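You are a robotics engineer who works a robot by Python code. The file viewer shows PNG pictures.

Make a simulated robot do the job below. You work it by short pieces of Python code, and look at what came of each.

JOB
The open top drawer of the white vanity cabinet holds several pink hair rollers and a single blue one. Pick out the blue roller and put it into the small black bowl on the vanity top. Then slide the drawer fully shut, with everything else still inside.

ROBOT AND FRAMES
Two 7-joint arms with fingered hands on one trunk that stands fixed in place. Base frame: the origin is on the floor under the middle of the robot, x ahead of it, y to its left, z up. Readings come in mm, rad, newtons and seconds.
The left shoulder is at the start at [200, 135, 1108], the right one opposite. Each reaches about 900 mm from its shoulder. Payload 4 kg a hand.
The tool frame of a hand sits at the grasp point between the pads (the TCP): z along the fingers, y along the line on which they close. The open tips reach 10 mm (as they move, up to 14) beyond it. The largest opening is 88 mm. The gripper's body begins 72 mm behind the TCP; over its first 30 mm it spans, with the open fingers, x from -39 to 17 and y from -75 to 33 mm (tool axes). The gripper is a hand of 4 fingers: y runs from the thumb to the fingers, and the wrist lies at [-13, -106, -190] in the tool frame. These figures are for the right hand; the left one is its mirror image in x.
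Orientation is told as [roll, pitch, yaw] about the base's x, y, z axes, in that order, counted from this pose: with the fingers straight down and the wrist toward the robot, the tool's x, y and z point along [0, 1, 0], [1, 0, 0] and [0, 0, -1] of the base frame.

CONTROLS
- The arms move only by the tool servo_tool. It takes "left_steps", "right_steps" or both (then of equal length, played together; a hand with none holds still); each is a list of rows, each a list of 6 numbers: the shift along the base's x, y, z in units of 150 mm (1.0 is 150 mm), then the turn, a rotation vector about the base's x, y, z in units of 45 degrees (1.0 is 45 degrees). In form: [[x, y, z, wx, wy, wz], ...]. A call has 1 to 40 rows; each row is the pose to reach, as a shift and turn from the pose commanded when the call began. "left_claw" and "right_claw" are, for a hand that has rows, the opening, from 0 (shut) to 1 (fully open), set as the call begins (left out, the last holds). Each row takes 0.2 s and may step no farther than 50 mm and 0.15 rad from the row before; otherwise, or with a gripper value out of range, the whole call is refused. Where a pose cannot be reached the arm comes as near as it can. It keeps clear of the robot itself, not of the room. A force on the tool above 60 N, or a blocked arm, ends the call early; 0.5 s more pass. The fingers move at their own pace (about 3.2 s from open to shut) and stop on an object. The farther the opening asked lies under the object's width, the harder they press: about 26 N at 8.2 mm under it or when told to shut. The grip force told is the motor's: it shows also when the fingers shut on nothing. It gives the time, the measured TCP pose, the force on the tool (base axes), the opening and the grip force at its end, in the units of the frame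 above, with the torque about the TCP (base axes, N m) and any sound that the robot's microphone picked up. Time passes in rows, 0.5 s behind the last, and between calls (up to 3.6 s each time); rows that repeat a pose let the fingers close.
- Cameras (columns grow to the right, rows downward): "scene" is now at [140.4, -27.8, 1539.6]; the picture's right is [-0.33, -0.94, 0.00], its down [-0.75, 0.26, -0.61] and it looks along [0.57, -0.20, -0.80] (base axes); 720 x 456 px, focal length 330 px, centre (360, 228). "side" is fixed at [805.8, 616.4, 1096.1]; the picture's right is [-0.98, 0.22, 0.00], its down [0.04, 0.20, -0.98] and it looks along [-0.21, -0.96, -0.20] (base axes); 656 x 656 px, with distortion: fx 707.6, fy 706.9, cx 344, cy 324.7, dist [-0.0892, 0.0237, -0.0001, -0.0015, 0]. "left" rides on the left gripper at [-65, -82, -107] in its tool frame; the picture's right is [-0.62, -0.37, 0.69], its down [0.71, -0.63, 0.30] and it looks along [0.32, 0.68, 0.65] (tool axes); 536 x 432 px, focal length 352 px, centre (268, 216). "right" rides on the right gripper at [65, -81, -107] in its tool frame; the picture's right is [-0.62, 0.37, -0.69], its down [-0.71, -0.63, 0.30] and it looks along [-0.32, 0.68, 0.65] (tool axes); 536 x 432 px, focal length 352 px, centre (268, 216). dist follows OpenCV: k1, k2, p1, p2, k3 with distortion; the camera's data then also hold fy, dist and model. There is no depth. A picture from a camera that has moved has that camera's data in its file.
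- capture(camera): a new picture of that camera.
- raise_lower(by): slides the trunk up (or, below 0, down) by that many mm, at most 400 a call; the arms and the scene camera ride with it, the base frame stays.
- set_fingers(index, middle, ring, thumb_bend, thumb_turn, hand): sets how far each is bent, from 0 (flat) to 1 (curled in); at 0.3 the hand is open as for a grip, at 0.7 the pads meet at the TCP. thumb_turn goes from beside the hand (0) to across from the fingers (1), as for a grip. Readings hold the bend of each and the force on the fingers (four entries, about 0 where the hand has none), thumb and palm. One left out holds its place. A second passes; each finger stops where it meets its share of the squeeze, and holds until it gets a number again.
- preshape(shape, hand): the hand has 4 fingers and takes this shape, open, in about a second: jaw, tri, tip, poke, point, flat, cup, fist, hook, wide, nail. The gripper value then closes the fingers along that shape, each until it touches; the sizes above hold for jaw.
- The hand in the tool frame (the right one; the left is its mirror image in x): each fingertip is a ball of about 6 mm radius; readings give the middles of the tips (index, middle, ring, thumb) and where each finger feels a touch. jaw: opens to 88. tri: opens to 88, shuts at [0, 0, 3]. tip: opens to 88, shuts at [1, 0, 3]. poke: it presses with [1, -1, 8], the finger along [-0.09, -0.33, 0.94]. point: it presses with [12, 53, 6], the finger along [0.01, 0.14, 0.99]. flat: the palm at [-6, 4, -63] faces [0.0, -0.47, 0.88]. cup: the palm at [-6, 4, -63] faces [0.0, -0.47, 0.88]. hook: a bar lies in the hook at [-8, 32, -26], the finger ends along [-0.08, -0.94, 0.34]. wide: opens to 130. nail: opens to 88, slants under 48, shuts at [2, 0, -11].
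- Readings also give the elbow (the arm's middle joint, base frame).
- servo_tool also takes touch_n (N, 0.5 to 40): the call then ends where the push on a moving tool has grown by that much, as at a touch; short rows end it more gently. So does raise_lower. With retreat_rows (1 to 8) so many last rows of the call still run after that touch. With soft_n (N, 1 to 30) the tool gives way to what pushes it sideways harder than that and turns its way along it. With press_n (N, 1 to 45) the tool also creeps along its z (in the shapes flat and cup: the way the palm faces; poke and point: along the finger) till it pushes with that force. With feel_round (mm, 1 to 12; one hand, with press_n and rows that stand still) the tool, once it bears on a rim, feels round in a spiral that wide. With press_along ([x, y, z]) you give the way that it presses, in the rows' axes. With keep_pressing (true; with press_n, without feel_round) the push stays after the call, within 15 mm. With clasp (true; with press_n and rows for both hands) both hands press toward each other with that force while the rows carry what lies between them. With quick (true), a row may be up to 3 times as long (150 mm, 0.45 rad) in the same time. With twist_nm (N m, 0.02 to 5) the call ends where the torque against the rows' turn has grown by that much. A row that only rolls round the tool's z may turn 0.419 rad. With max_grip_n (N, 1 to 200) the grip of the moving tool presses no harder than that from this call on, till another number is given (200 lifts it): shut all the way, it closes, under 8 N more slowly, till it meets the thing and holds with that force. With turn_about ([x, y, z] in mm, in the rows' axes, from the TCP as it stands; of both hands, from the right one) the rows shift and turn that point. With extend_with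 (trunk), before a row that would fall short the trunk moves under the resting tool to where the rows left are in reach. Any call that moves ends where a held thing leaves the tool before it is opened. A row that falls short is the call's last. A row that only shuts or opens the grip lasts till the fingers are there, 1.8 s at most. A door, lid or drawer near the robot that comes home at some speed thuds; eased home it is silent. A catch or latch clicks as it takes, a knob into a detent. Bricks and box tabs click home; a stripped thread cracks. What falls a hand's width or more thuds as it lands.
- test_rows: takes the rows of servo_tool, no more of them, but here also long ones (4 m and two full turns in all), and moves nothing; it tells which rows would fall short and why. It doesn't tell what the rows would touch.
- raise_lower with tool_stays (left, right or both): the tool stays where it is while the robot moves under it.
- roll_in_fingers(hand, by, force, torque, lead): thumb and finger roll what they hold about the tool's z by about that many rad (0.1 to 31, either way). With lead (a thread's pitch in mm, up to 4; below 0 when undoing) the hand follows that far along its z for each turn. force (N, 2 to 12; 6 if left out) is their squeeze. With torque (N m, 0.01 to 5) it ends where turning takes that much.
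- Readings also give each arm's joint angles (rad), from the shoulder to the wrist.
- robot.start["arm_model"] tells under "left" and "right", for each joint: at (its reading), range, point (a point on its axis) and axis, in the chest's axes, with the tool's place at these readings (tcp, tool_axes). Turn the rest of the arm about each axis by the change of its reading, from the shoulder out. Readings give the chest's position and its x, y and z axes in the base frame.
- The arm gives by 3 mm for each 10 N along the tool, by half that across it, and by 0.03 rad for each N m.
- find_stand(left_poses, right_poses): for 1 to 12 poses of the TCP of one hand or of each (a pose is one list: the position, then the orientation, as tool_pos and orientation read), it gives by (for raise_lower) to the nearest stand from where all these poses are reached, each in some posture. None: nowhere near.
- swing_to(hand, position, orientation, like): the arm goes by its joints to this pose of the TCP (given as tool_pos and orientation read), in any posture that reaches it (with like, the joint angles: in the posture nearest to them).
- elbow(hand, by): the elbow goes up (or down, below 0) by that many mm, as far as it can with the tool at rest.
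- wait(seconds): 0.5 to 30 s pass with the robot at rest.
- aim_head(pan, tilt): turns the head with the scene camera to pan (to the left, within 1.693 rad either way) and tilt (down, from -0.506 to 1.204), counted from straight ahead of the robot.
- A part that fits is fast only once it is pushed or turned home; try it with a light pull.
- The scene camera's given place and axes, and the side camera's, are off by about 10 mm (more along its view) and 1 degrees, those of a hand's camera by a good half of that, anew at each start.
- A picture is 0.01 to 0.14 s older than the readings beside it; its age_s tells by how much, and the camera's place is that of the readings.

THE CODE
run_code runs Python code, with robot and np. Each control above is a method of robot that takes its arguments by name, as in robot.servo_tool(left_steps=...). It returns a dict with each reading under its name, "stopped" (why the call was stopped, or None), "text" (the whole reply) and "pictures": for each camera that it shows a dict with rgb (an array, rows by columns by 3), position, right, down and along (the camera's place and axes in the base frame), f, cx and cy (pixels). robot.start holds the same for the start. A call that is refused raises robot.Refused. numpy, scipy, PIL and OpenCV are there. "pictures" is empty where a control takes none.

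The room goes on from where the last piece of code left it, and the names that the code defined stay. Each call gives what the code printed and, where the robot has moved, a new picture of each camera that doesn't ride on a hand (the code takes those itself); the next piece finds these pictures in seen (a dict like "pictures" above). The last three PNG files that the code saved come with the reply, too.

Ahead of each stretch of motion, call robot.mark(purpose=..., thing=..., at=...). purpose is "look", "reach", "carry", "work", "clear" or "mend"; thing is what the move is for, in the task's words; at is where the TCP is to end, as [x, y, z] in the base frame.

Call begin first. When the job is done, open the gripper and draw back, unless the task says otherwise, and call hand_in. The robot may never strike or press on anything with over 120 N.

Request:
begin()

```text
The code runs in /workdir/runs/start0.
clock: 0.0
left_tool_pos: [539.1, 81.1, 1083.9]
left_orientation: [0.0, 0.004, 0.001]
left_contact_force: [0.5, -0.3, 0.3]
left_torque: [0.0, 0.04, 0.03]
left_width: 87.6
left_finger_force: 0.0
left_shape: jaw
left_bend: [0.3, 0.3, 0.3, 0.3, 0.97]
left_finger forces: [0.0, 0.0, 0.0, 0.0, 0.1, 0.0]
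left_fingertips: [[-4.9, 48.9, 2.5], [8.9, 49.6, 3.4], [23.6, 50.0, 0.3], [-0.3, -50.2, 0.8]]
left_joint angles: [0.218, -0.166, 0.36, 2.499, -0.22, 0.162, 0.361]
left_elbow: [178.6, 114.8, 1470.2]
right_tool_pos: [355.2, -361.0, 1094.1]
right_orientation: [-0.001, 0.001, 0.0]
right_contact_force: [-0.2, 0.8, 0.0]
right_torque: [0.02, -0.02, 0.02]
right_width: 87.4
right_finger_force: 0.1
right_shape: jaw
right_bend: [0.3, 0.3, 0.3, 0.3, 0.97]
right_finger forces: [0.0, 0.0, 0.0, 0.0, 0.0, 0.0]
right_fingertips: [[5.2, 49.1, 1.7], [-8.0, 49.9, 3.0], [-23.1, 49.6, 0.5], [-1.0, -49.8, 0.3]]
right_joint angles: [1.127, -0.161, -0.218, 2.459, 0.822, 0.866, -1.904]
right_elbow: [182.8, -118.6, 1468.2]
trunk travel left (down, up): [-563.0, 207.0]
chest position: [200.4, -0.1, 1108.5]
chest axes: [[1.0, 0.0, -0.0009], [0.0, 1.0, 0.0001], [0.0009, -0.0001, 1.0]]
head pan, tilt: [-0.335, 0.92]
at 0 s; pictures: scene, side
```

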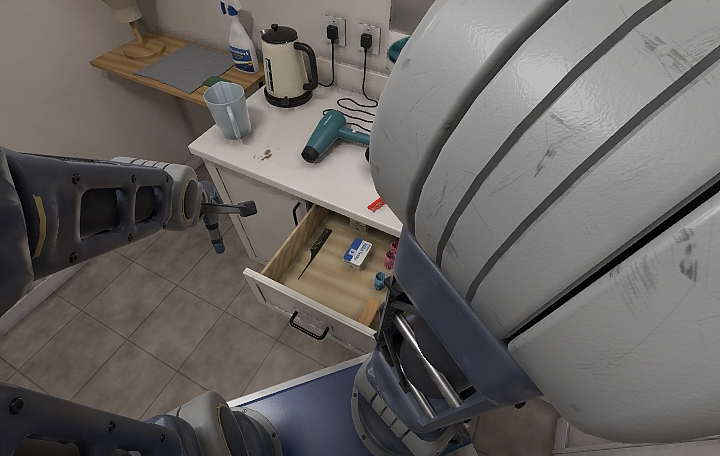

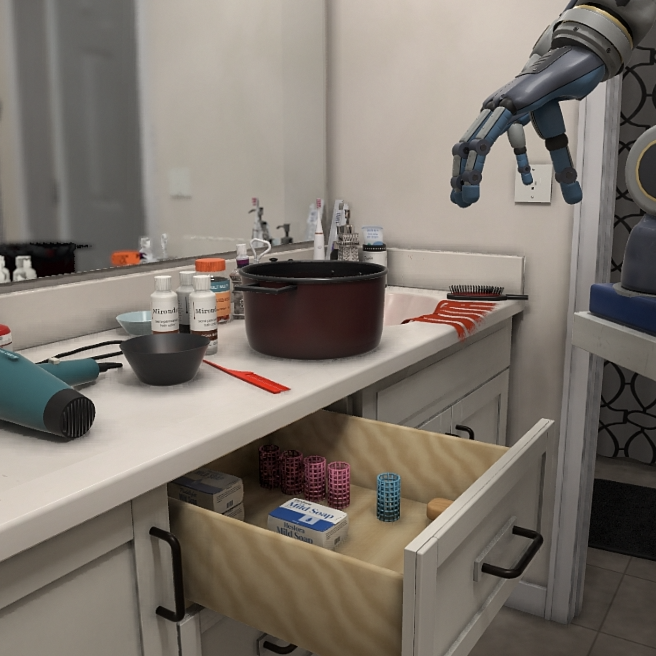

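```python
from PIL import Image
import cv2
print(robot.start.keys())
print(robot.start['arm_model'])
P={}
for c in ['scene','side','left','right']:
    r=robot.capture(camera=c)
    P[c]=r['pictures'][c]
    print(c,{k:v for k,v in P[c].items() if k!='rgb'})
    Image.fromarray(P[c]['rgb']).save(f'{c}0.png')
def crop(p,box,s,name):
    im=Image.fromarray(p['rgb']).crop(box)
    im=im.resize((im.width*s,im.height*s),Image.BICUBIC); im.save(name)
crop(P['scene'],(220,130,440,360),4,'a.png')
Image.fromarray(P['left']['rgb']).resize((1072,864),Image.BICUBIC).save('b.png')
Image.fromarray(P['right']['rgb']).resize((1072,864),Image.BICUBIC).save('c.png')
```

```text
dict_keys(['stopped', 'text', 'clock', 'left_tool_pos', 'left_orientation', 'left_contact_force', 'left_torque', 'left_width', 'left_finger_force', 'left_shape', 'left_bend', 'left_finger forces', 'left_fingertips', 'left_joint angles', 'left_elbow', 'right_tool_pos', 'right_orientation', 'right_contact_force', 'right_torque', 'right_width', 'right_finger_force', 'right_shape', 'right_bend', 'right_finger forces', 'right_fingertips', 'right_joint angles', 'right_elbow', 'trunk travel left (down, up)', 'chest position', 'chest axes', 'head pan, tilt', 'pictures', 'arm_model'])
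{'left': {'at': [0.21886, -0.16563, 0.35989, 2.49861, -0.21991, 0.16266, 0.36111], 'range': [[-2.16421, 2.16421], [-1.46608, 2.05949], [-2.56563, 2.56563], [0.03491, 2.56563], [-2.86234, 2.86234], [-2.00713, 2.00713], [-3.00197, 3.00197]], 'point': [[-0.9, 135.1, -149.6], [-1.0, 135.2, 0.4], [-18.5, 131.3, 107.1], [-23.2, 117.0, 361.6], [75.4, 106.1, 316.9], [230.9, 93.6, 165.6], [273.1, 93.6, 109.7]], 'axis': [[-0.0009, 0.0001, 1.0], [-0.2171, 0.9761, -0.0003], [0.1618, 0.0356, -0.9862], [0.1358, 0.989, 0.058], [-0.7155, 0.0574, 0.6962], [0.282, 0.9355, 0.2127], [-0.6026, 0.0002, 0.7981]], 'slides': [False, False, False, False, False, False, False], 'tcp': [337.0, 81.0, -24.1], 'tool_axes': [[0.0001, 1.0, -0.0002], [1.0, -0.0001, 0.0009], [0.0009, -0.0002, -1.0]]}, 'right': {'at': [1.12748, -0.16022, -0.21764, 2.45899, 0.82275, 0.86568, -1.90415], 'range': [[-2.16421, 2.16421], [-1.46608, 2.05949], [-2.56563, 2.56563], [0.03491, 2.56563], [-2.86234, 2.86234], [-2.00713, 2.00713], [-3.00197, 3.00197]], 'point': [[-0.9, -134.9, -149.5], [-1.0, -134.8, 0.5], [-8.5, -119.2, 107.2], [-17.9, -118.5, 362.0], [6.3, -216.4, 321.3], [47.9, -372.8, 176.2], [90.1, -372.8, 120.4]], 'axis': [[0.0009, -0.0001, -1.0], [0.9034, 0.4289, 0.0008], [-0.0693, 0.1443, 0.9871], [0.9734, 0.2263, 0.0353], [0.1915, -0.7196, -0.6674], [0.7542, -0.3272, 0.5692], [0.6024, 0.0, -0.7982]], 'slides': [False, False, False, False, False, False, False], 'tcp': [153.9, -360.2, -13.5], 'tool_axes': [[0.0, 1.0, -0.0001], [1.0, 0.0, 0.0007], [0.0007, -0.0001, -1.0]]}}
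scene {'position': array([ 140.4,  -27.8, 1539.6]), 'right': array([-3.291e-01, -9.443e-01,  2.000e-04]), 'down': array([-0.7514,  0.2618, -0.6057]), 'along': array([ 0.5719, -0.1994, -0.7957]), 'f': 330.4, 'cx': 360.0, 'cy': 228.0, 'age_s': 0.089}
side {'position': array([ 805.8,  616.4, 1096.1]), 'right': array([-0.9758,  0.2186,  0.    ]), 'down': array([ 0.0439,  0.1961, -0.9796]), 'along': array([-0.2141, -0.9559, -0.2009]), 'f': 707.6, 'cx': 344.0, 'cy': 324.7, 'fy': 706.9, 'dist': array([-0.0892,  0.0237, -0.0001, -0.0015,  0.    ]), 'model': 'radial', 'age_s': 0.113}
left {'position': array([ 457.7,   16. , 1191.3]), 'right': array([-0.3684, -0.6199, -0.6928]), 'down': array([-0.6317,  0.7137, -0.3027]), 'along': array([ 0.682 ,  0.3261, -0.6545]), 'f': 352.5, 'cx': 268.0, 'cy': 216.0, 'age_s': 0.088}
right {'position': array([ 274.1, -297. , 1201.1]), 'right': array([ 0.3703, -0.6195,  0.6921]), 'down': array([-0.6285, -0.7158, -0.3044]), 'along': array([ 0.684 , -0.3222, -0.6545]), 'f': 352.5, 'cx': 268.0, 'cy': 216.0, 'age_s': 0.108}
at 0 s; pictures: a.png, b.png, c.png
```

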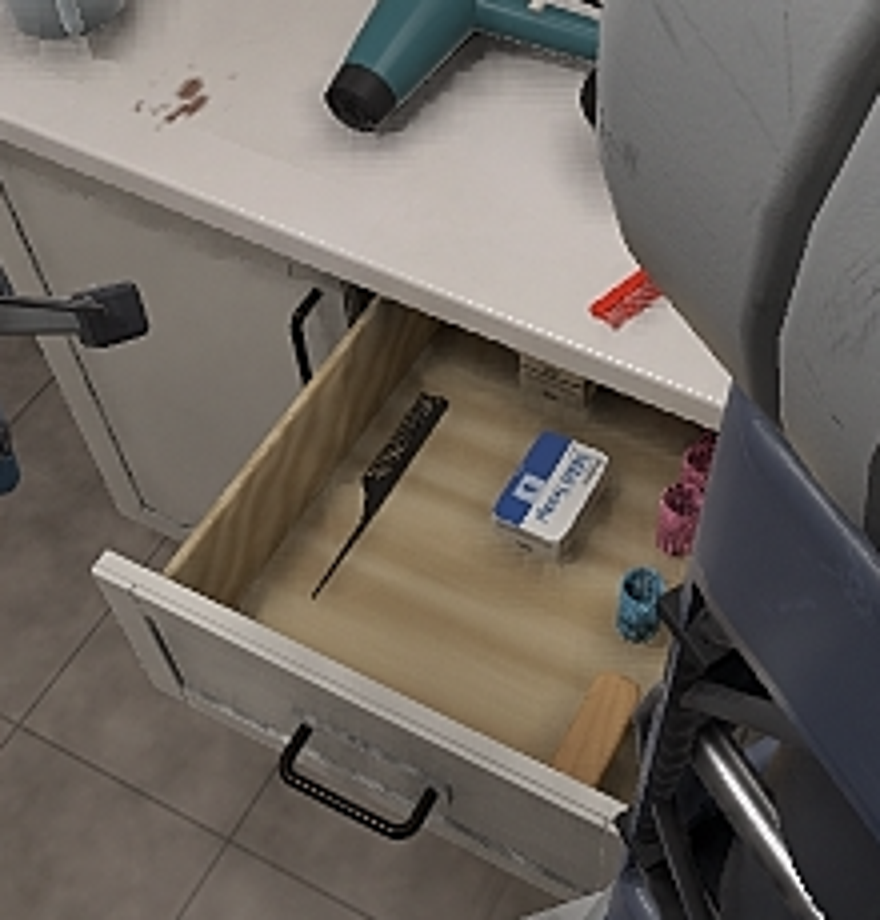

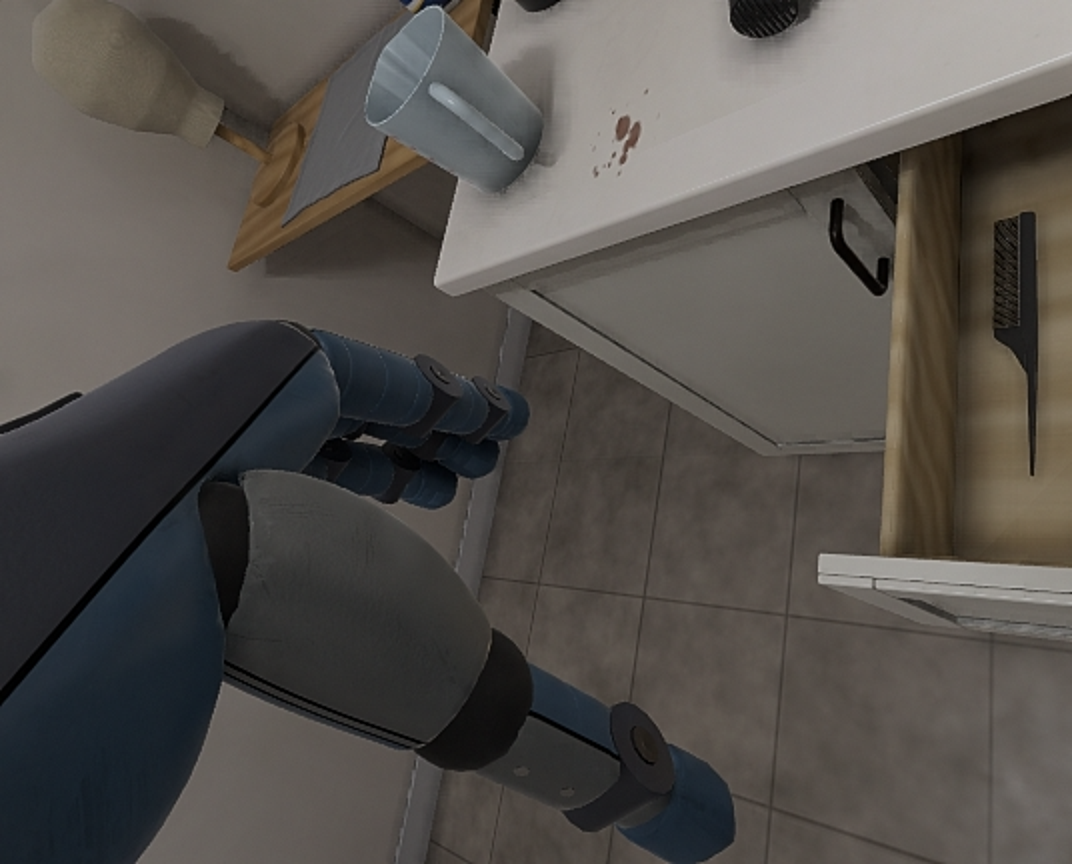

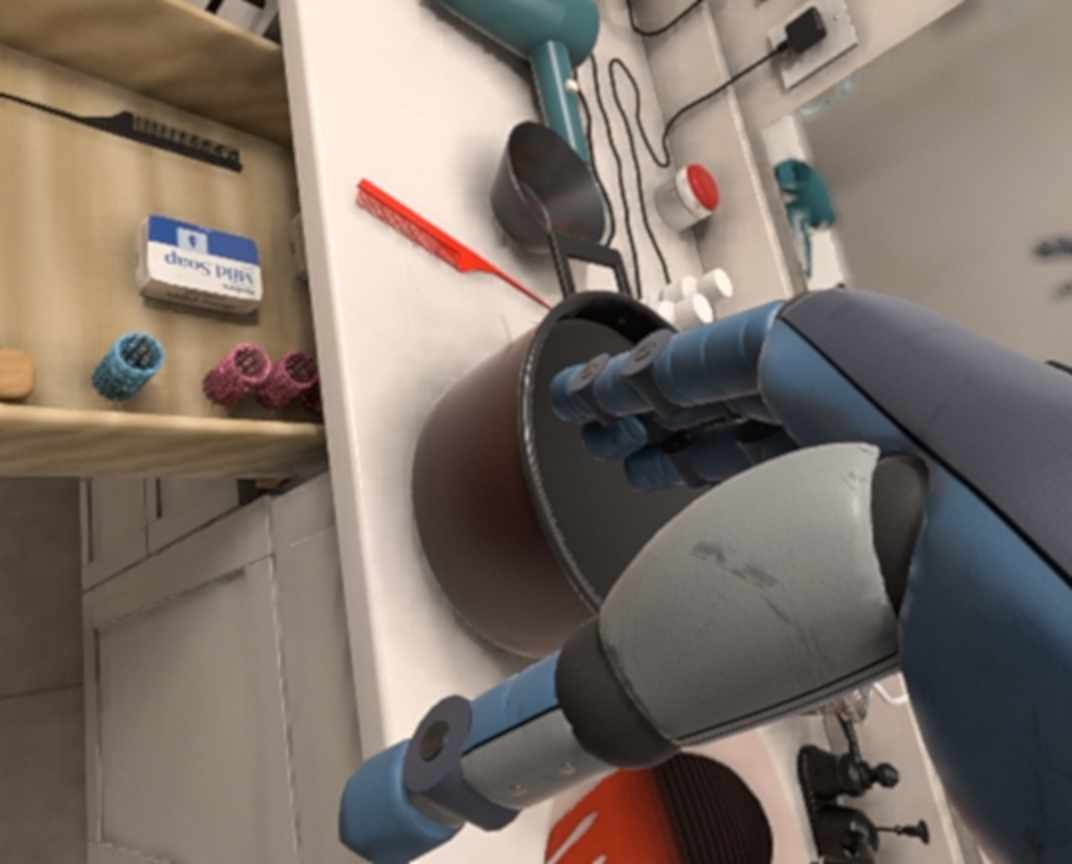

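```python
def ray(p,u,v):
    fy=p.get('fy',p['f'])
    if 'dist' in p:
        K=np.array([[p['f'],0,p['cx']],[0,fy,p['cy']],[0,0,1]])
        x,y=cv2.undistortPoints(np.array([[[u,v]]],float),K,np.array(p['dist']))[0,0]
    else: x,y=(u-p['cx'])/p['f'],(v-p['cy'])/fy
    d=x*np.array(p['right'])+y*np.array(p['down'])+np.array(p['along'])
    return np.array(p['position']),d/np.linalg.norm(d)
def proj(p,X):
    d=np.array(X,float)-p['position']
    z=d@p['along'];x=d@p['right']/z;y=d@p['down']/z
    if 'dist' in p:
        k1,k2,p1,p2,k3=p['dist'];r2=x*x+y*y;k=1+k1*r2+k2*r2**2+k3*r2**3
        x,y=x*k+2*p1*x*y+p2*(r2+2*x*x),y*k+p1*(r2+2*y*y)+2*p2*x*y
    return np.array([p['cx']+p['f']*x,p['cy']+p.get('fy',p['f'])*y])
def tri(obs):
    A=np.zeros((3,3));b=np.zeros(3)
    rs=[ray(*o) for o in obs]
    for o,d in rs:
        M=np.eye(3)-np.outer(d,d);A+=M;b+=M@o
    X=np.linalg.solve(A,b)
    return X.round(1),[round(float(np.linalg.norm(np.cross(X-o,d))),1) for o,d in rs]
def onz(p,u,v,z):
    o,d=ray(p,u,v);return (o+d*(z-o[2])/d[2]).round(1)
def onx(p,u,v,x):
    o,d=ray(p,u,v);return (o+d*(x-o[0])/d[0]).round(1)
from PIL import ImageDraw
def crop(p,box,s,name,grid=20,pts=[]):
    im=Image.fromarray(p['rgb']).crop(box)
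    im=im.resize((im.width*s,im.height*s),Image.BICUBIC)
    d=ImageDraw.Draw(im)
    for u in range((box[0]//grid+1)*grid,box[2],grid):
        X=(u-box[0]+0.5)*s; d.line([(X,0),(X,8)],fill='yellow'); d.text((X+2,8),str(u),fill='yellow')
    for v in range((box[1]//grid+1)*grid,box[3],grid):
        Y=(v-box[1]+0.5)*s; d.line([(0,Y),(8,Y)],fill='yellow'); d.text((10,Y-5),str(v),fill='yellow')
    for X in pts:
        u,v=proj(p,X); u=(u-box[0]+0.5)*s; v=(v-box[1]+0.5)*s
        d.ellipse([u-2,v-2,u+2,v+2],outline='lime')
    im.save(name)
crop(P['side'],(240,400,570,610),4,'a.png')
crop(P['side'],(90,240,400,440),4,'b.png')
crop(P['right'],(0,40,330,260),4,'c.png')
```

```text
at 0 s; pictures: a.png, b.png, c.png
```

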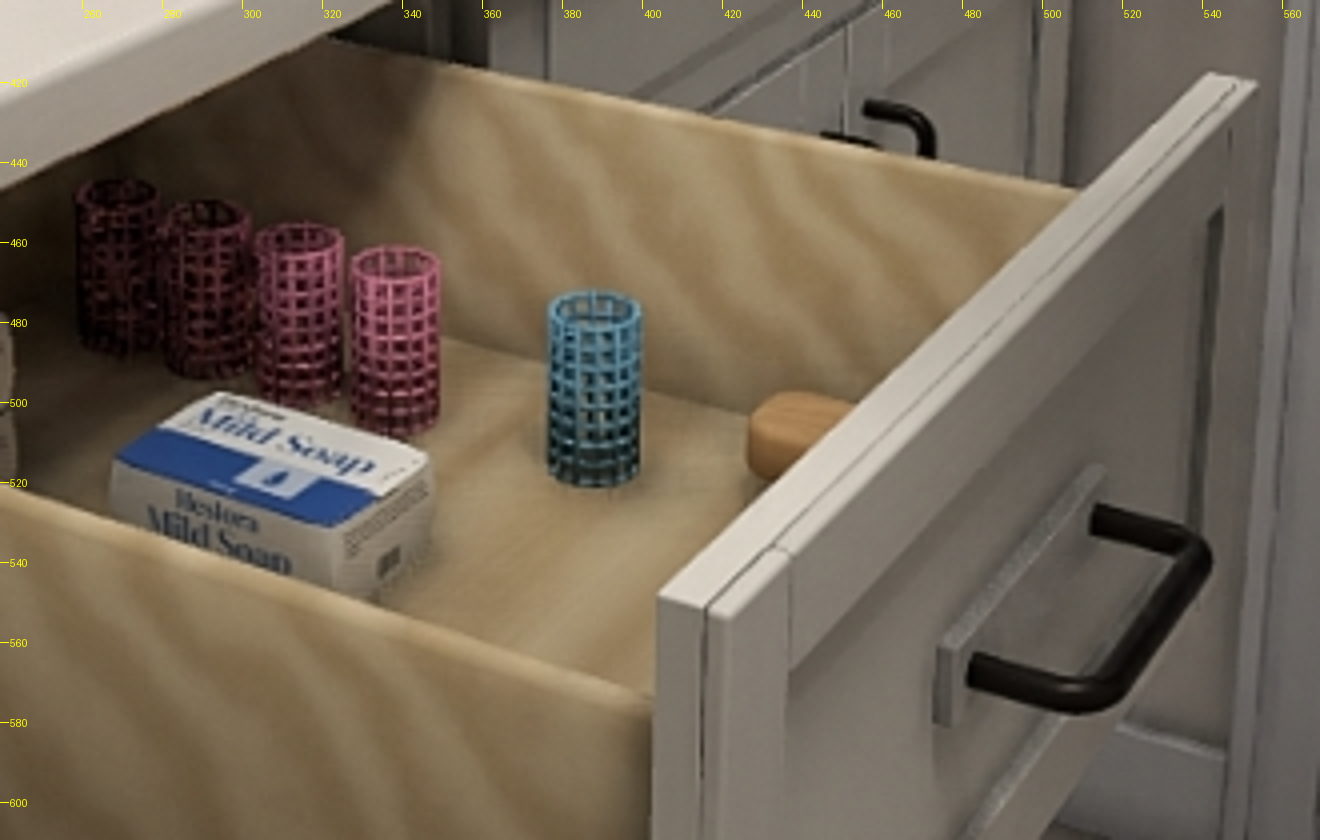

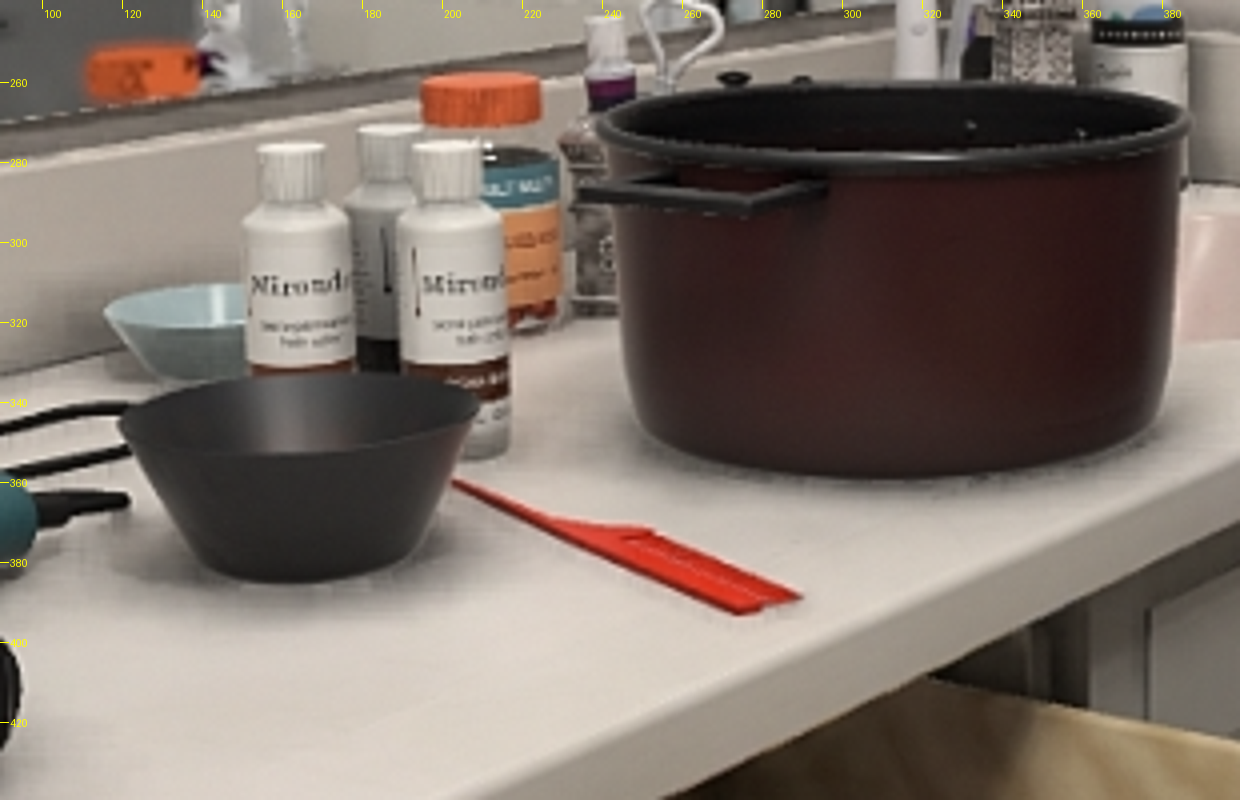

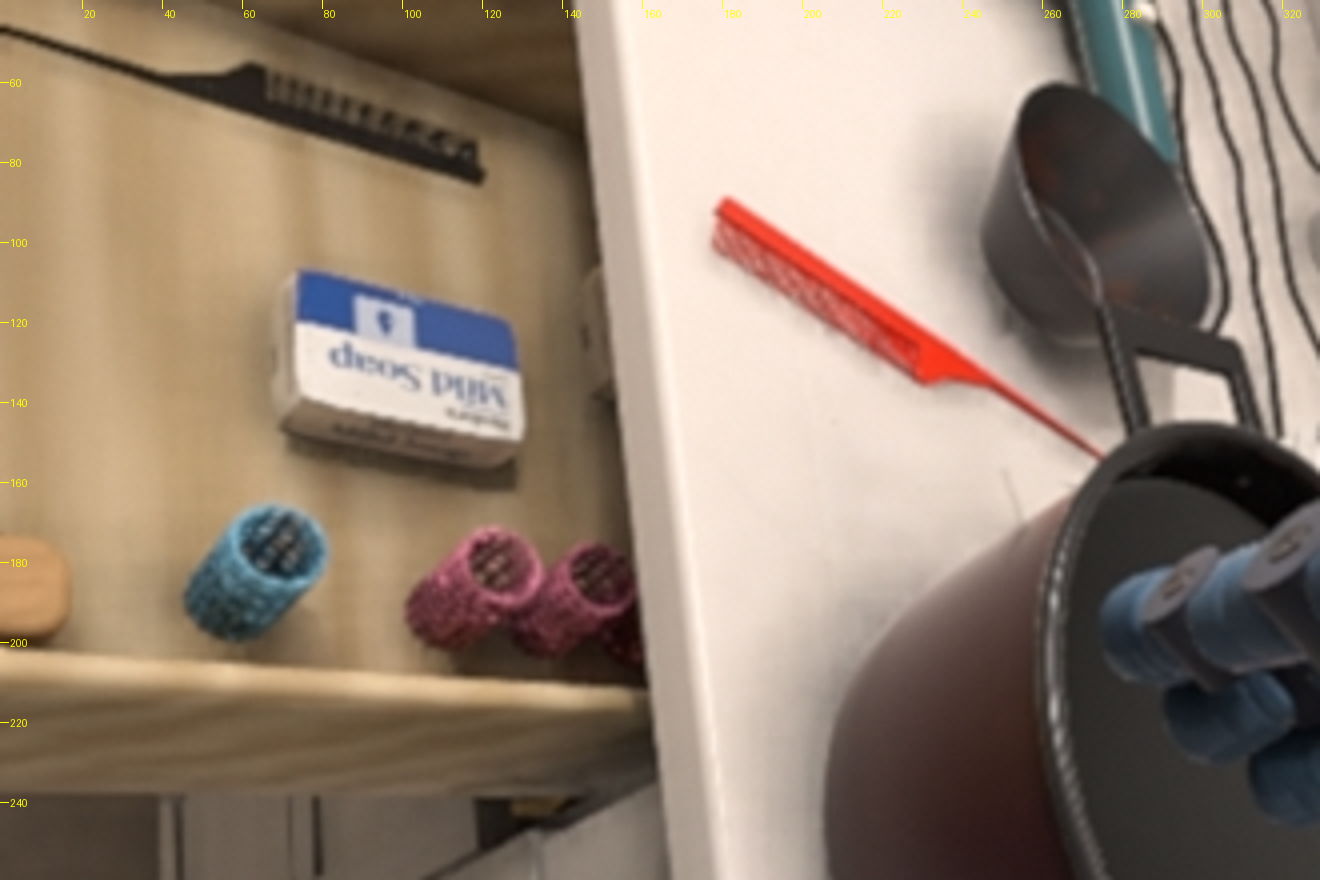

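```python
S,D,L,R=P['scene'],P['side'],P['left'],P['right']
F={
'blue_top':[(D,388.7,476.8),(R,70,176.2),(S,380.5,276.2)],
'blue_bot':[(D,388.5,517.5),(R,57,190),(S,379.2,285.8)],
'pink_top':[(D,339,465.5),(R,125,181.8),(S,390.7,255)],
'pink2_top':[(D,315,459.5),(R,150.5,184)],
'soap_nl':[(D,322.5,531.8),(R,74.5,107.5),(S,343.2,258.5)],
'soap_fl':[(D,268.2,514),(R,127.8,120),(S,356.2,237.8)],
'soap_fr':[(D,295,498),(R,131,150),(S,372,244)],
'soap_nr':[(D,347.5,513.8),(R,74.5,139.2),(S,359.5,266.2)],
'redcomb':[(D,275.5,393),(R,181.5,89.5),(S,367.8,207.2)],
'front_lo':[(D,420.5,553),(S,243.2,272.5),(L,409.5,290)],
'front_li':[(D,405,549.2),(S,247,267.8),(L,409.5,278)],
'comb_tip':[(S,298.5,279.5),(L,516,238)],
'comb_end':[(S,332,230),(L,517.5,106.5),(R,121.5,85.5)],
'top_corner':[(S,188.5,147),(L,217.5,141.5)],
'bowl':[(D,165,343.5),(R,278.5,93)],
'handle_l':[(D,483,567.5),(S,296,312.5)],
'handle_r':[(D,513.5,529.5),(S,327.7,328.5)],
}
for k,o in F.items(): print(k,tri(o))
crop(P['scene'],(170,60,420,260),5,'a.png')
crop(P['side'],(0,400,330,656),4,'b.png')
crop(P['side'],(330,380,656,656),4,'c.png')
```

```text
blue_top (array([ 552.3, -240. ,  701.5]), [1.6, 7.5, 7.7])
blue_bot (array([ 552.5, -238.8,  642.4]), [1.4, 7.2, 7.7])
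pink_top (array([ 609.6, -294.5,  701.2]), [1.4, 6.9, 7.1])
pink2_top (array([ 636.3, -327.1,  700.1]), [1.2, 1.2])
soap_nl (array([ 659.8, -159.7,  674.4]), [1.6, 7.3, 7.7])
soap_fl (array([ 719.9, -220.7,  675.9]), [1.8, 5.5, 6.8])
soap_fr (array([ 679.7, -261.4,  675.6]), [2.7, 6.4, 8.2])
soap_nr (array([ 618.5, -198.7,  674.2]), [1.8, 7.6, 7.4])
redcomb (array([ 704.5, -250.3,  830. ]), [3.2, 4.0, 6.7])
front_lo (array([627.2, 111.5, 795.1]), [1.7, 10.1, 10.1])
front_li (array([637.8, 101.7, 794.8]), [1.8, 10.0, 9.8])
comb_tip (array([611.7, -11.2, 726. ]), [1.0, 1.0])
comb_end (array([ 790.1, -160. ,  645.1]), [13.3, 9.9, 4.0])
top_corner (array([1320.5,  269.4,  709. ]), [9.5, 9.5])
bowl (array([ 839.1, -353.3,  876.3]), [1.1, 1.1])
handle_l (array([526.5,  16.5, 710.9]), [0.5, 0.5])
handle_r (array([458.9, -51.4, 709.8]), [0.6, 0.6])
at 0 s; pictures: a.png, b.png, c.png
```

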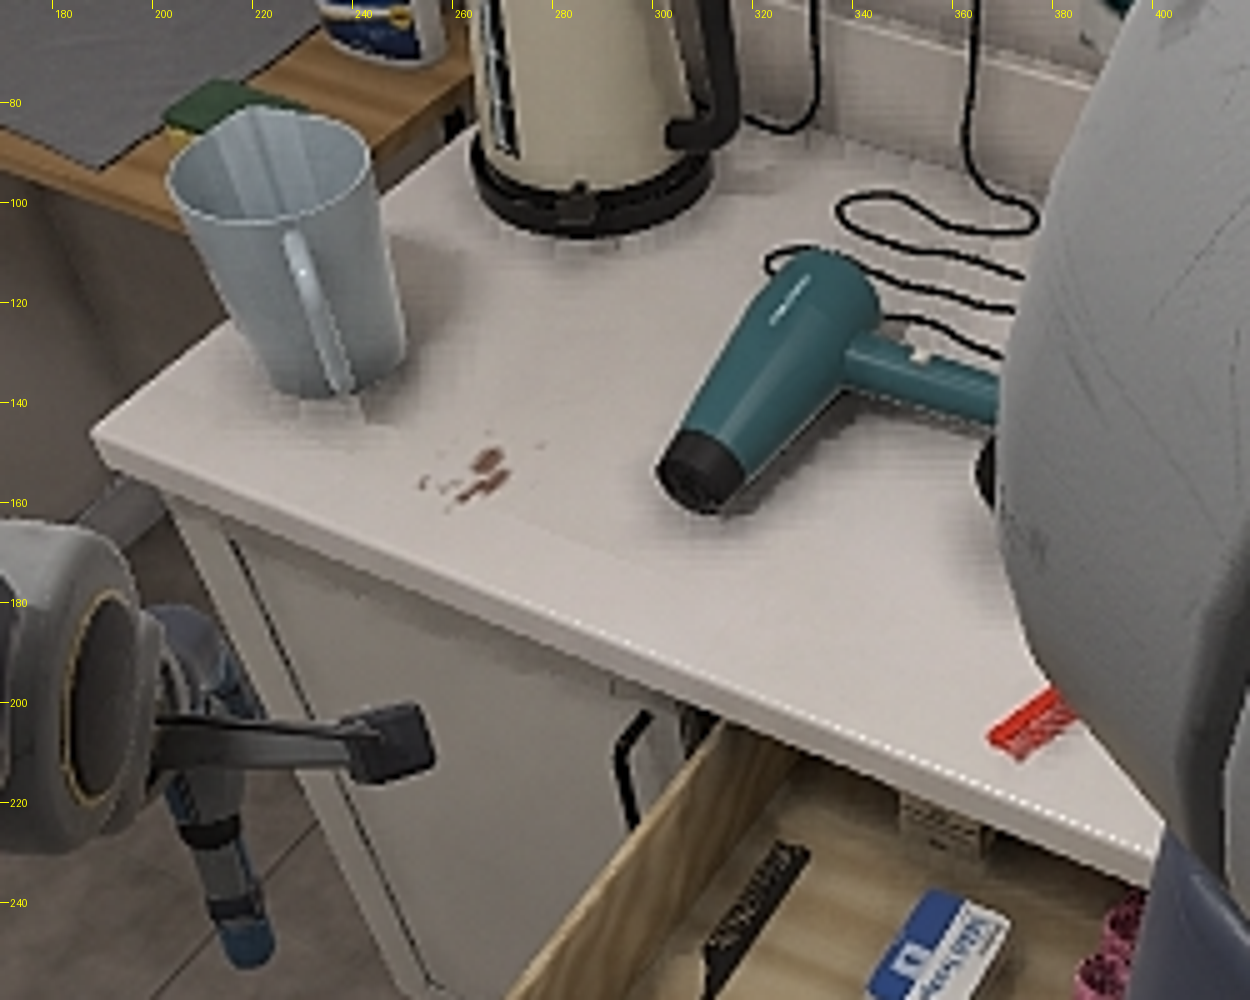

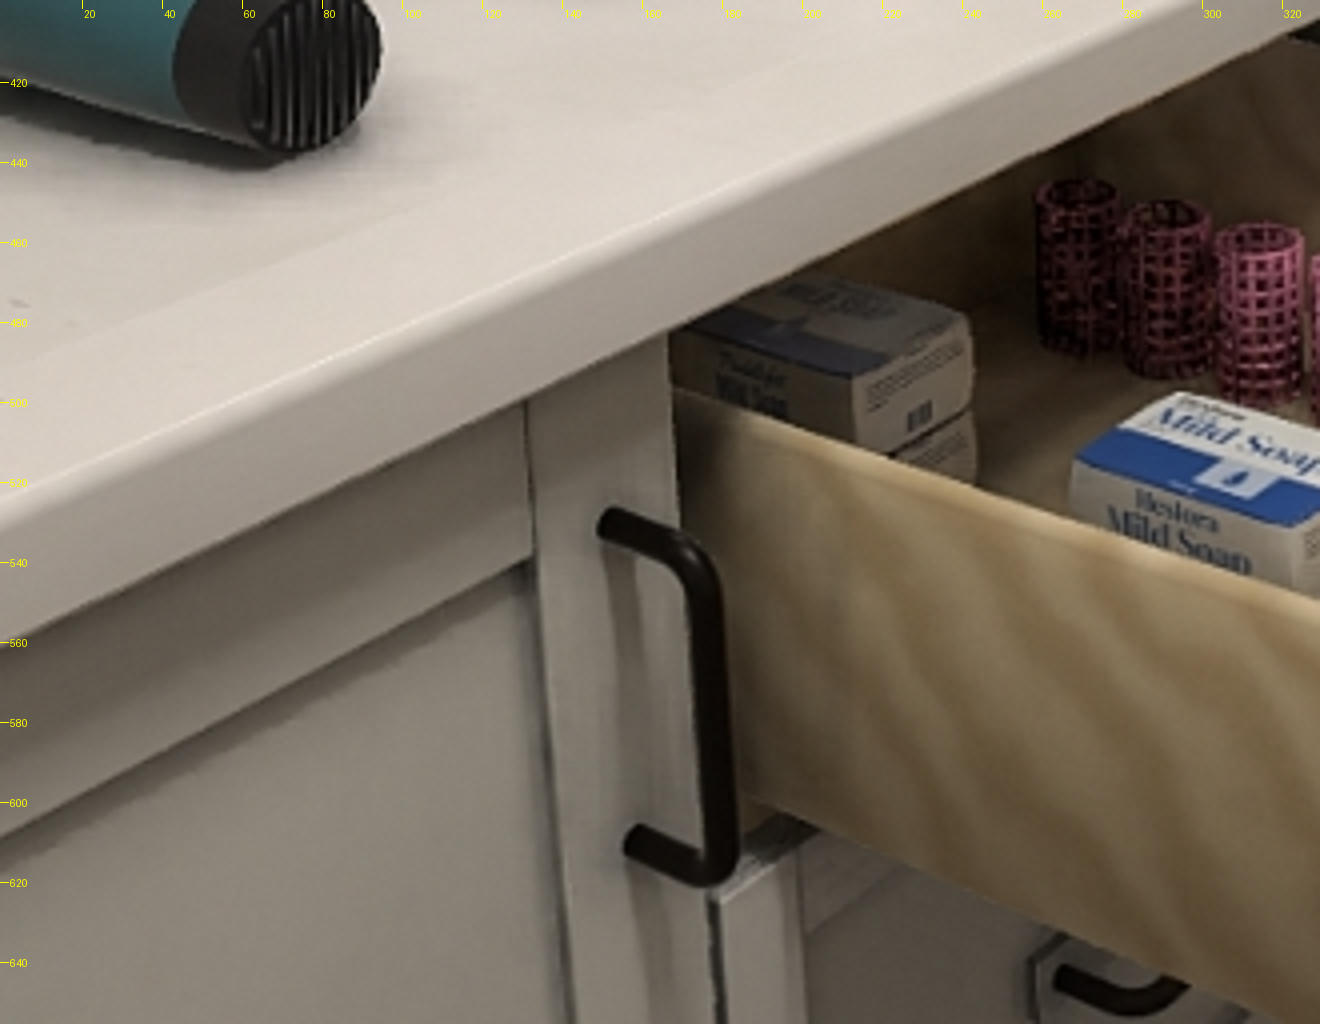

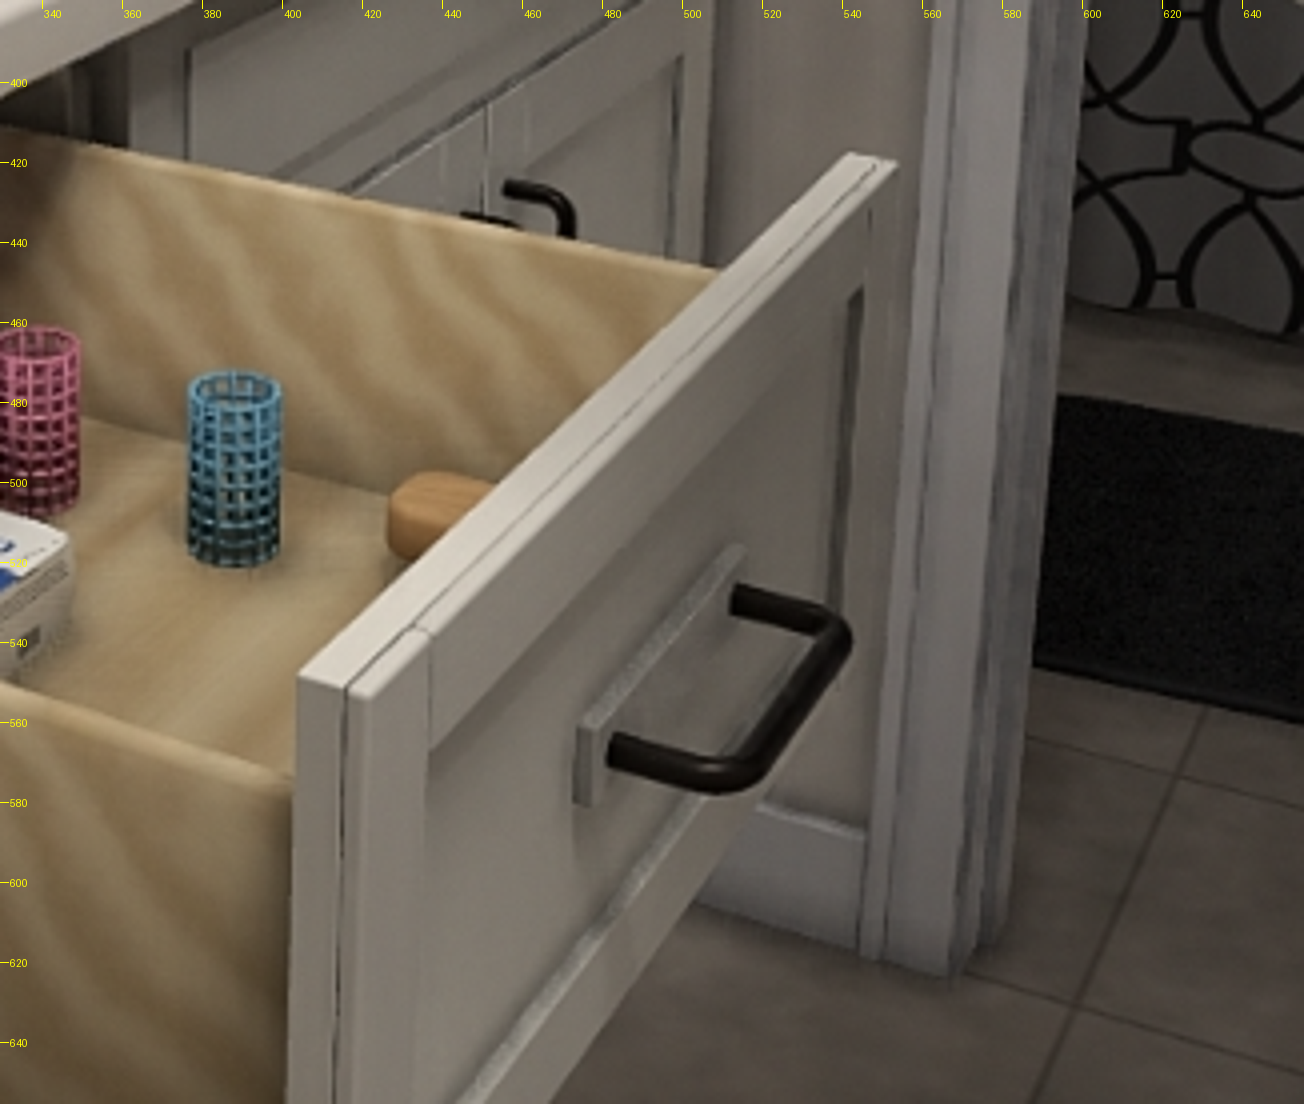

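```python
from scipy.spatial.transform import Rotation as Rot
R0=np.array([[0,1,0],[1,0,0],[0,0,-1]],float).T
def Rtool(o): return Rot.from_euler('xyz',o).as_matrix()@R0
def tips(r,h):
    return np.array(r[h+'_tool_pos'])+np.array(r[h+'_fingertips'])@Rtool(r[h+'_orientation']).T
tl=tips(robot.start,'left');tr=tips(robot.start,'right')
print(tl,tr)
for n,p in P.items():
    print(n,[proj(p,x).round(1) for x in tl],[proj(p,x).round(1) for x in tr])
crop(D,(430,110,600,220),7,'a.png',10,list(tl)+list(tr))
crop(R,(150,150,380,432),4,'b.png',20,list(tr))
crop(L,(180,160,400,432),4,'c.png',20,list(tl))
```

```text
[[ 587.99448438   76.24889205 1081.20442052]
 [ 588.67707845   90.04958154 1080.30162773]
 [ 589.07477501  104.74998659 1083.40000293]
 [ 488.89752671   80.74979736 1083.30080586]] [[ 404.29827025 -355.8017026  1092.34570171]
 [ 405.09698305 -369.002996   1091.058103  ]
 [ 404.7994983  -384.10048845 1093.57350049]
 [ 305.3997259  -362.0002995  1093.85080029]]
scene [array([224.7, 210.7]), array([217. , 212.7]), array([208. , 213.5]), array([227.2, 254.2])] [array([488.6, 220.3]), array([494.7, 218.5]), array([502.7, 215.5]), array([527.3, 265.5])]
side [array([461.4, 199.4]), array([467.1, 201. ]), array([474.1, 197.5]), array([574.2, 197.2])] [array([467.9, 183.3]), array([463.9, 184.1]), array([460.3, 182.4]), array([528.2, 182.7])]
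left [array([250.3, 204.3]), array([235.3, 223. ]), array([214.6, 240.2]), array([340.3, 400.5])] [array([-941.3,  981.2]), array([-936.8,  993. ]), array([-883.8,  980.7]), array([-504.4,  526.9])]
right [array([-135.6, -656.4]), array([-162.2, -694.7]), array([-194.1, -756.3]), array([ -545.1, -1057.2])] [array([286.4, 202.9]), array([300.3, 221.2]), array([320.4, 240.3]), array([197.9, 402.4])]
at 0 s; pictures: a.png, b.png, c.png
```

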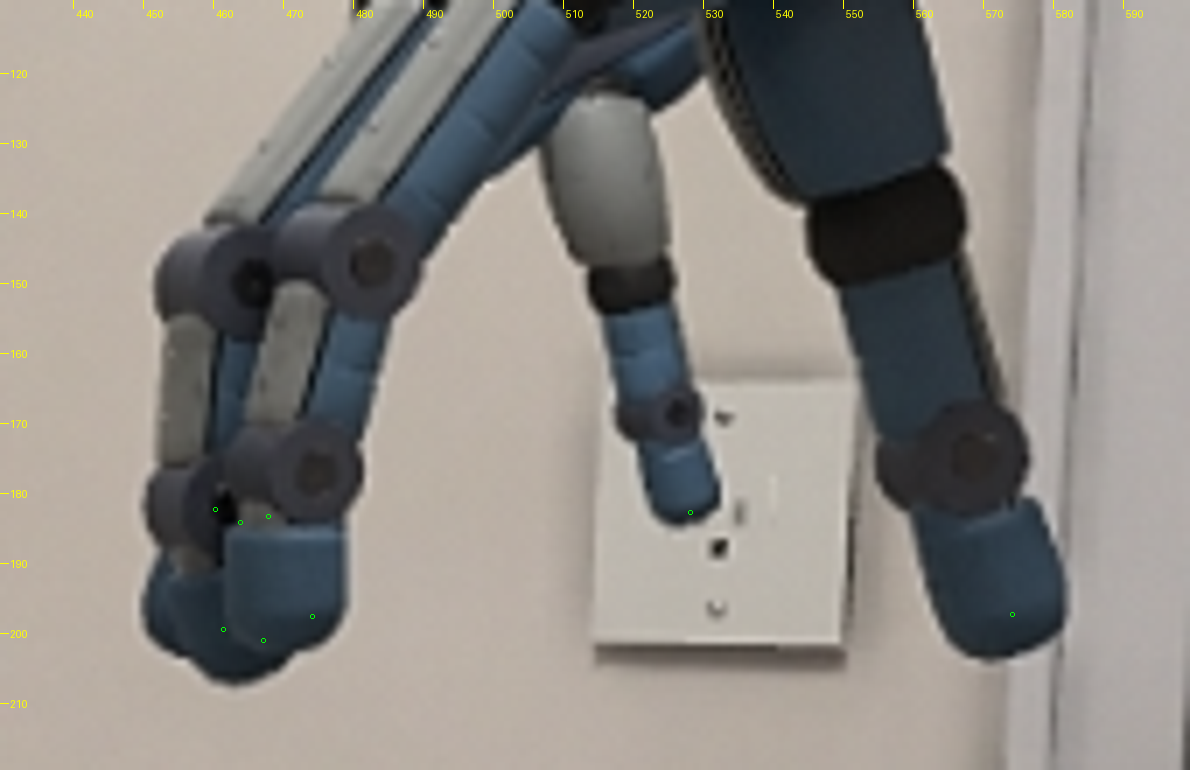

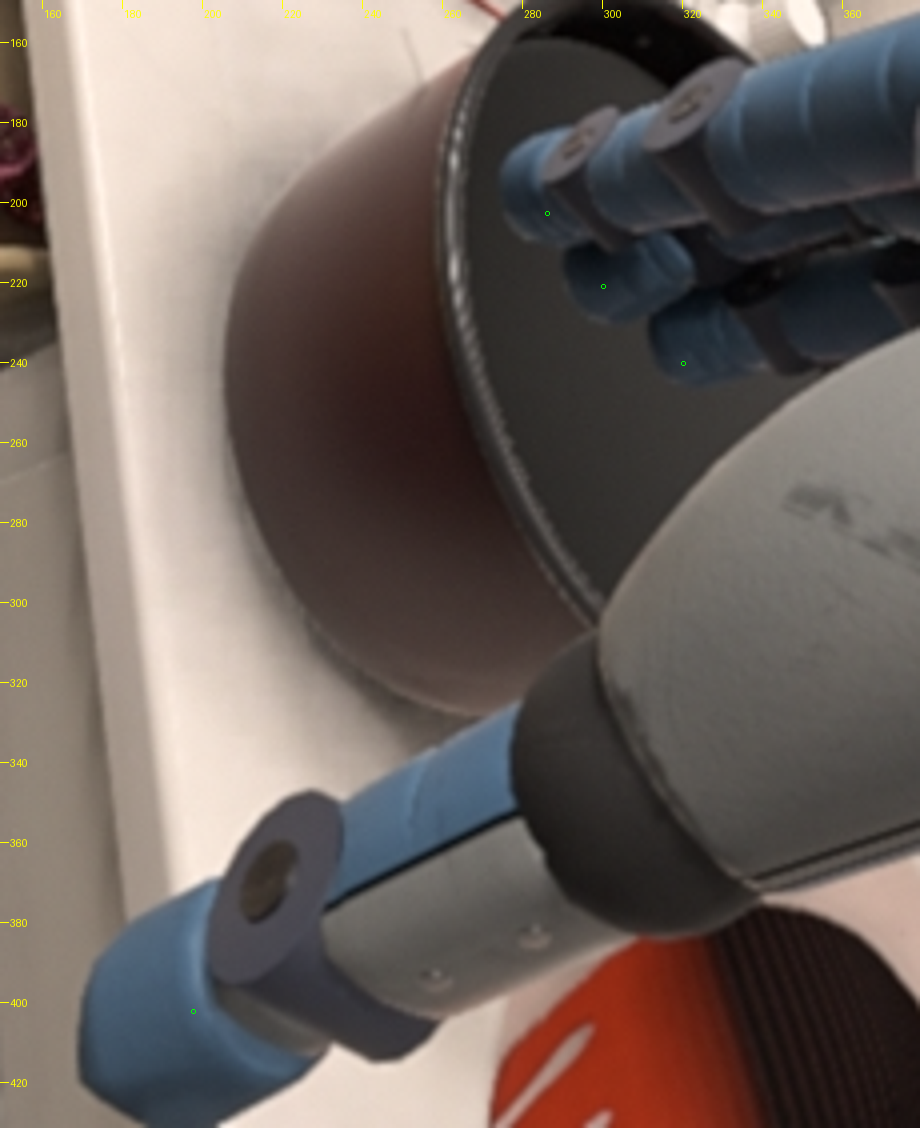

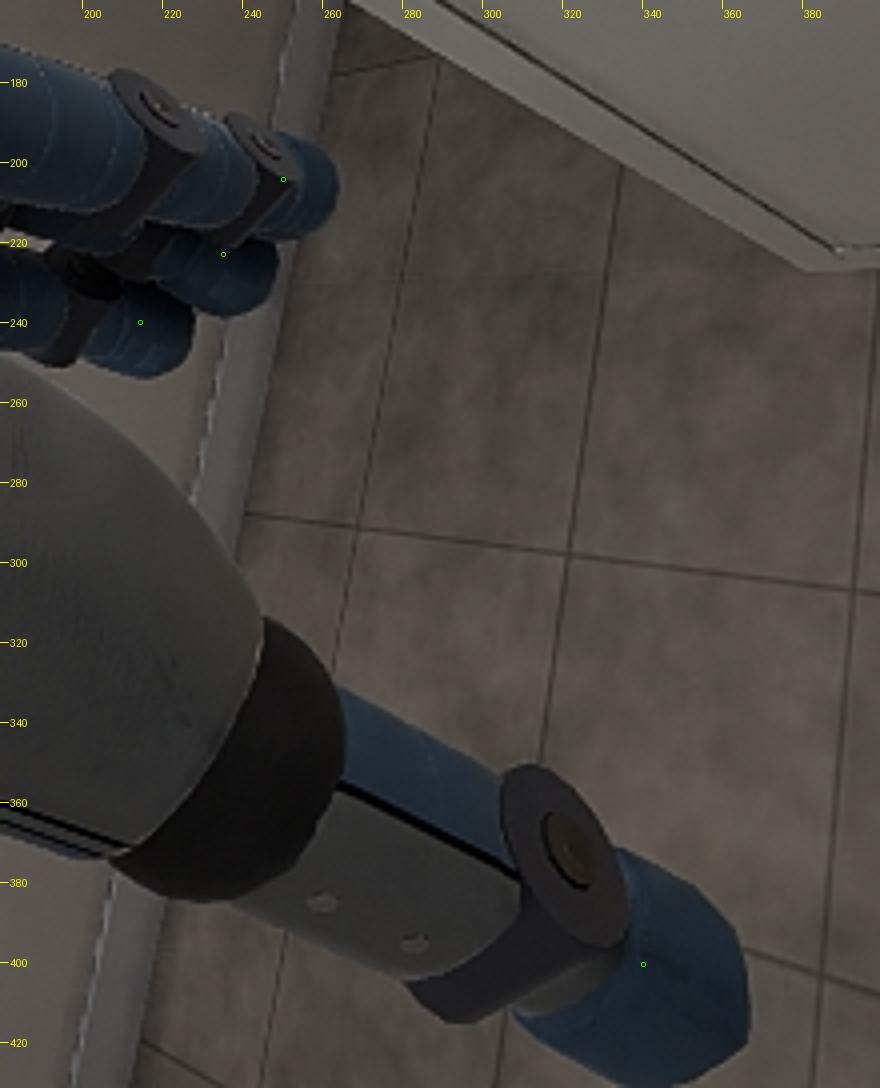

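```python
from scipy.optimize import least_squares
for n,p in P.items(): p['cam']=n
F['stain']=[(S,267.6,152),(L,311.5,63.5)]
F['nozzle']=[(D,78.7,416.5),(S,308,156.4),(L,381,8.5)]
F['dh_top']=[(D,151.8,530.8),(S,299.6,202.8),(L,419,101.5)]
F['dh_bot']=[(D,158.2,610.5),(L,442,130.5)]
F['front_ro']=[(D,554.5,420.7)]
F['front_ri']=[(D,542.3,418)]
KN=[(D,571.7,196.4,tl[3],1.5),(D,527.6,180.7,tr[3],1.2),(D,470.9,195.4,tl[2],1.5),(S,219.8,249,tl[3],1.2),
(R,286.5,198,tr[0],3),(R,301.5,219,tr[1],3),(R,322,235.5,tr[2],3),(R,195,406,tr[3],5),
(L,252,207,tl[0],3),(L,237,227,tl[1],3),(L,216,243,tl[2],3),(L,341,406,tl[3],5)]
cams=['scene','side','left','right']
def corr(p,c):
    q=dict(p);M=np.array([p['right'],p['down'],p['along']]).T
    M2=M@Rot.from_rotvec(c[3:]).as_matrix()
    q['position']=np.array(p['position'])+M@c[:3];q['right'],q['down'],q['along']=M2.T
    return q
samez=[('blue_top','pink_top',0),('pink_top','pink2_top',0),('soap_nl','soap_fr',0),('soap_fl','soap_nr',0),('front_lo','front_ro',0),('front_li','front_ri',0),('front_li','front_lo',0),('handle_l','handle_r',0),('stain','top_corner',0),('redcomb','stain',3),('comb_tip','blue_bot',2),('comb_end','blue_bot',3)]
samexy=[('blue_top','blue_bot'),('dh_top','dh_bot')]
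def bundle():
    names=list(F)
    x0=np.concatenate([np.zeros(24)]+[tri(F[k])[0] if len(F[k])>1 else onz(*F[k][0],795) for k in names])
    def res(x):
        C={c:x[6*i:6*i+6] for i,c in enumerate(cams)};X={k:x[24+3*i:27+3*i] for i,k in enumerate(names)}
        r=[]
        for c in cams:
            s=1 if c in('scene','side') else .6
            r+=list(C[c]/(s*np.array([6,6,10,.011,.011,.011])))
        for k in names:
            for p,u,v in F[k]: r+=list((proj(corr(p,C[p['cam']]),X[k])-[u,v])/(2 if k=='bowl' else .8))
        for p,u,v,Y,s in KN: r+=list((proj(corr(p,C[p['cam']]),Y)-[u,v])/s)
        for a,b,d in samez: r.append((X[a][2]-X[b][2]-d)/1.5)
        for a,b in samexy: r+=list((X[a][:2]-X[b][:2])/1)
        return np.array(r)
    s=least_squares(res,x0,x_scale='jac',loss='soft_l1');x=s.x
    cov=np.linalg.pinv(s.jac.T@s.jac);sd=np.sqrt(np.diag(cov))
    C={c:x[6*i:6*i+6] for i,c in enumerate(cams)};X={k:x[24+3*i:27+3*i] for i,k in enumerate(names)}
    print('cost',s.cost,np.abs(s.fun).max())
    for c in cams: print(c,C[c].round(3))
    for i,k in enumerate(names): print(k,X[k].round(1),sd[24+3*i:27+3*i].round(1))
    return C,X
np.set_printoptions(suppress=True)
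C,X=bundle()
Sc,Dc,Lc,Rc=[corr(P[c],C[c]) for c in cams]
```

```text
cost 13.174752755598018 1.9285847391845405
scene [ 4.491 -1.83   8.021 -0.014  0.006 -0.021]
side [ 1.24   0.543 -7.281 -0.004 -0.001 -0.002]
left [-0.837 -0.912 -2.96   0.007  0.001 -0.005]
right [ 0.095  1.107  5.406 -0.005 -0.001  0.001]
blue_top [ 548.8 -246.9  693.4] [2.2 2.5 3.6]
blue_bot [ 548.8 -246.4  633.1] [2.3 2.6 4.1]
pink_top [ 606.7 -301.5  693.1] [2.5 2.8 3.7]
pink2_top [ 637.  -330.7  693.2] [2.6 2.9 3.8]
soap_nl [ 656.8 -166.5  664.9] [2.6 2.7 3.9]
soap_fl [ 718.  -227.   665.7] [3.  2.9 4. ]
soap_fr [ 677.  -268.5  665.4] [2.9 3.  4. ]
soap_nr [ 615.4 -205.7  665.4] [2.6 2.7 3.9]
redcomb [ 702.1 -255.7  822.6] [2.7 2.5 3. ]
front_lo [623.8 105.9 784. ] [2. 2. 3.]
front_li [634.7  96.5 783.8] [2.1 2.  3. ]
comb_tip [644.2 -20.5 635.1] [2.9 2.4 4.4]
comb_end [ 788.7 -167.2  636.6] [3.9 3.  4.4]
top_corner [1123.   213.5  819.7] [8.2 4.3 3.6]
bowl [ 841.5 -358.1  870.5] [4.4 4.6 3.9]
handle_l [517.6   4.7 696.2] [2.1 2.5 3.6]
handle_r [449.7 -63.9 696.3] [2.1 2.6 3.6]
stain [1022.   -25.2  819.6] [6.  3.1 3.3]
nozzle [ 928.9 -135.8  846.2] [4.2 3.1 3.3]
dh_top [856.5 -82.3 731.9] [3.7 2.7 3.9]
dh_bot [856.4 -82.3 635.5] [3.8 2.8 4.7]
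front_ro [ 343.4 -174.2  784. ] [4.4 6.4 3.4]
front_ri [ 353.8 -188.2  783.8] [4.3 6.6 3.4]
at 0 s; pictures: none, as the robot has not moved
```

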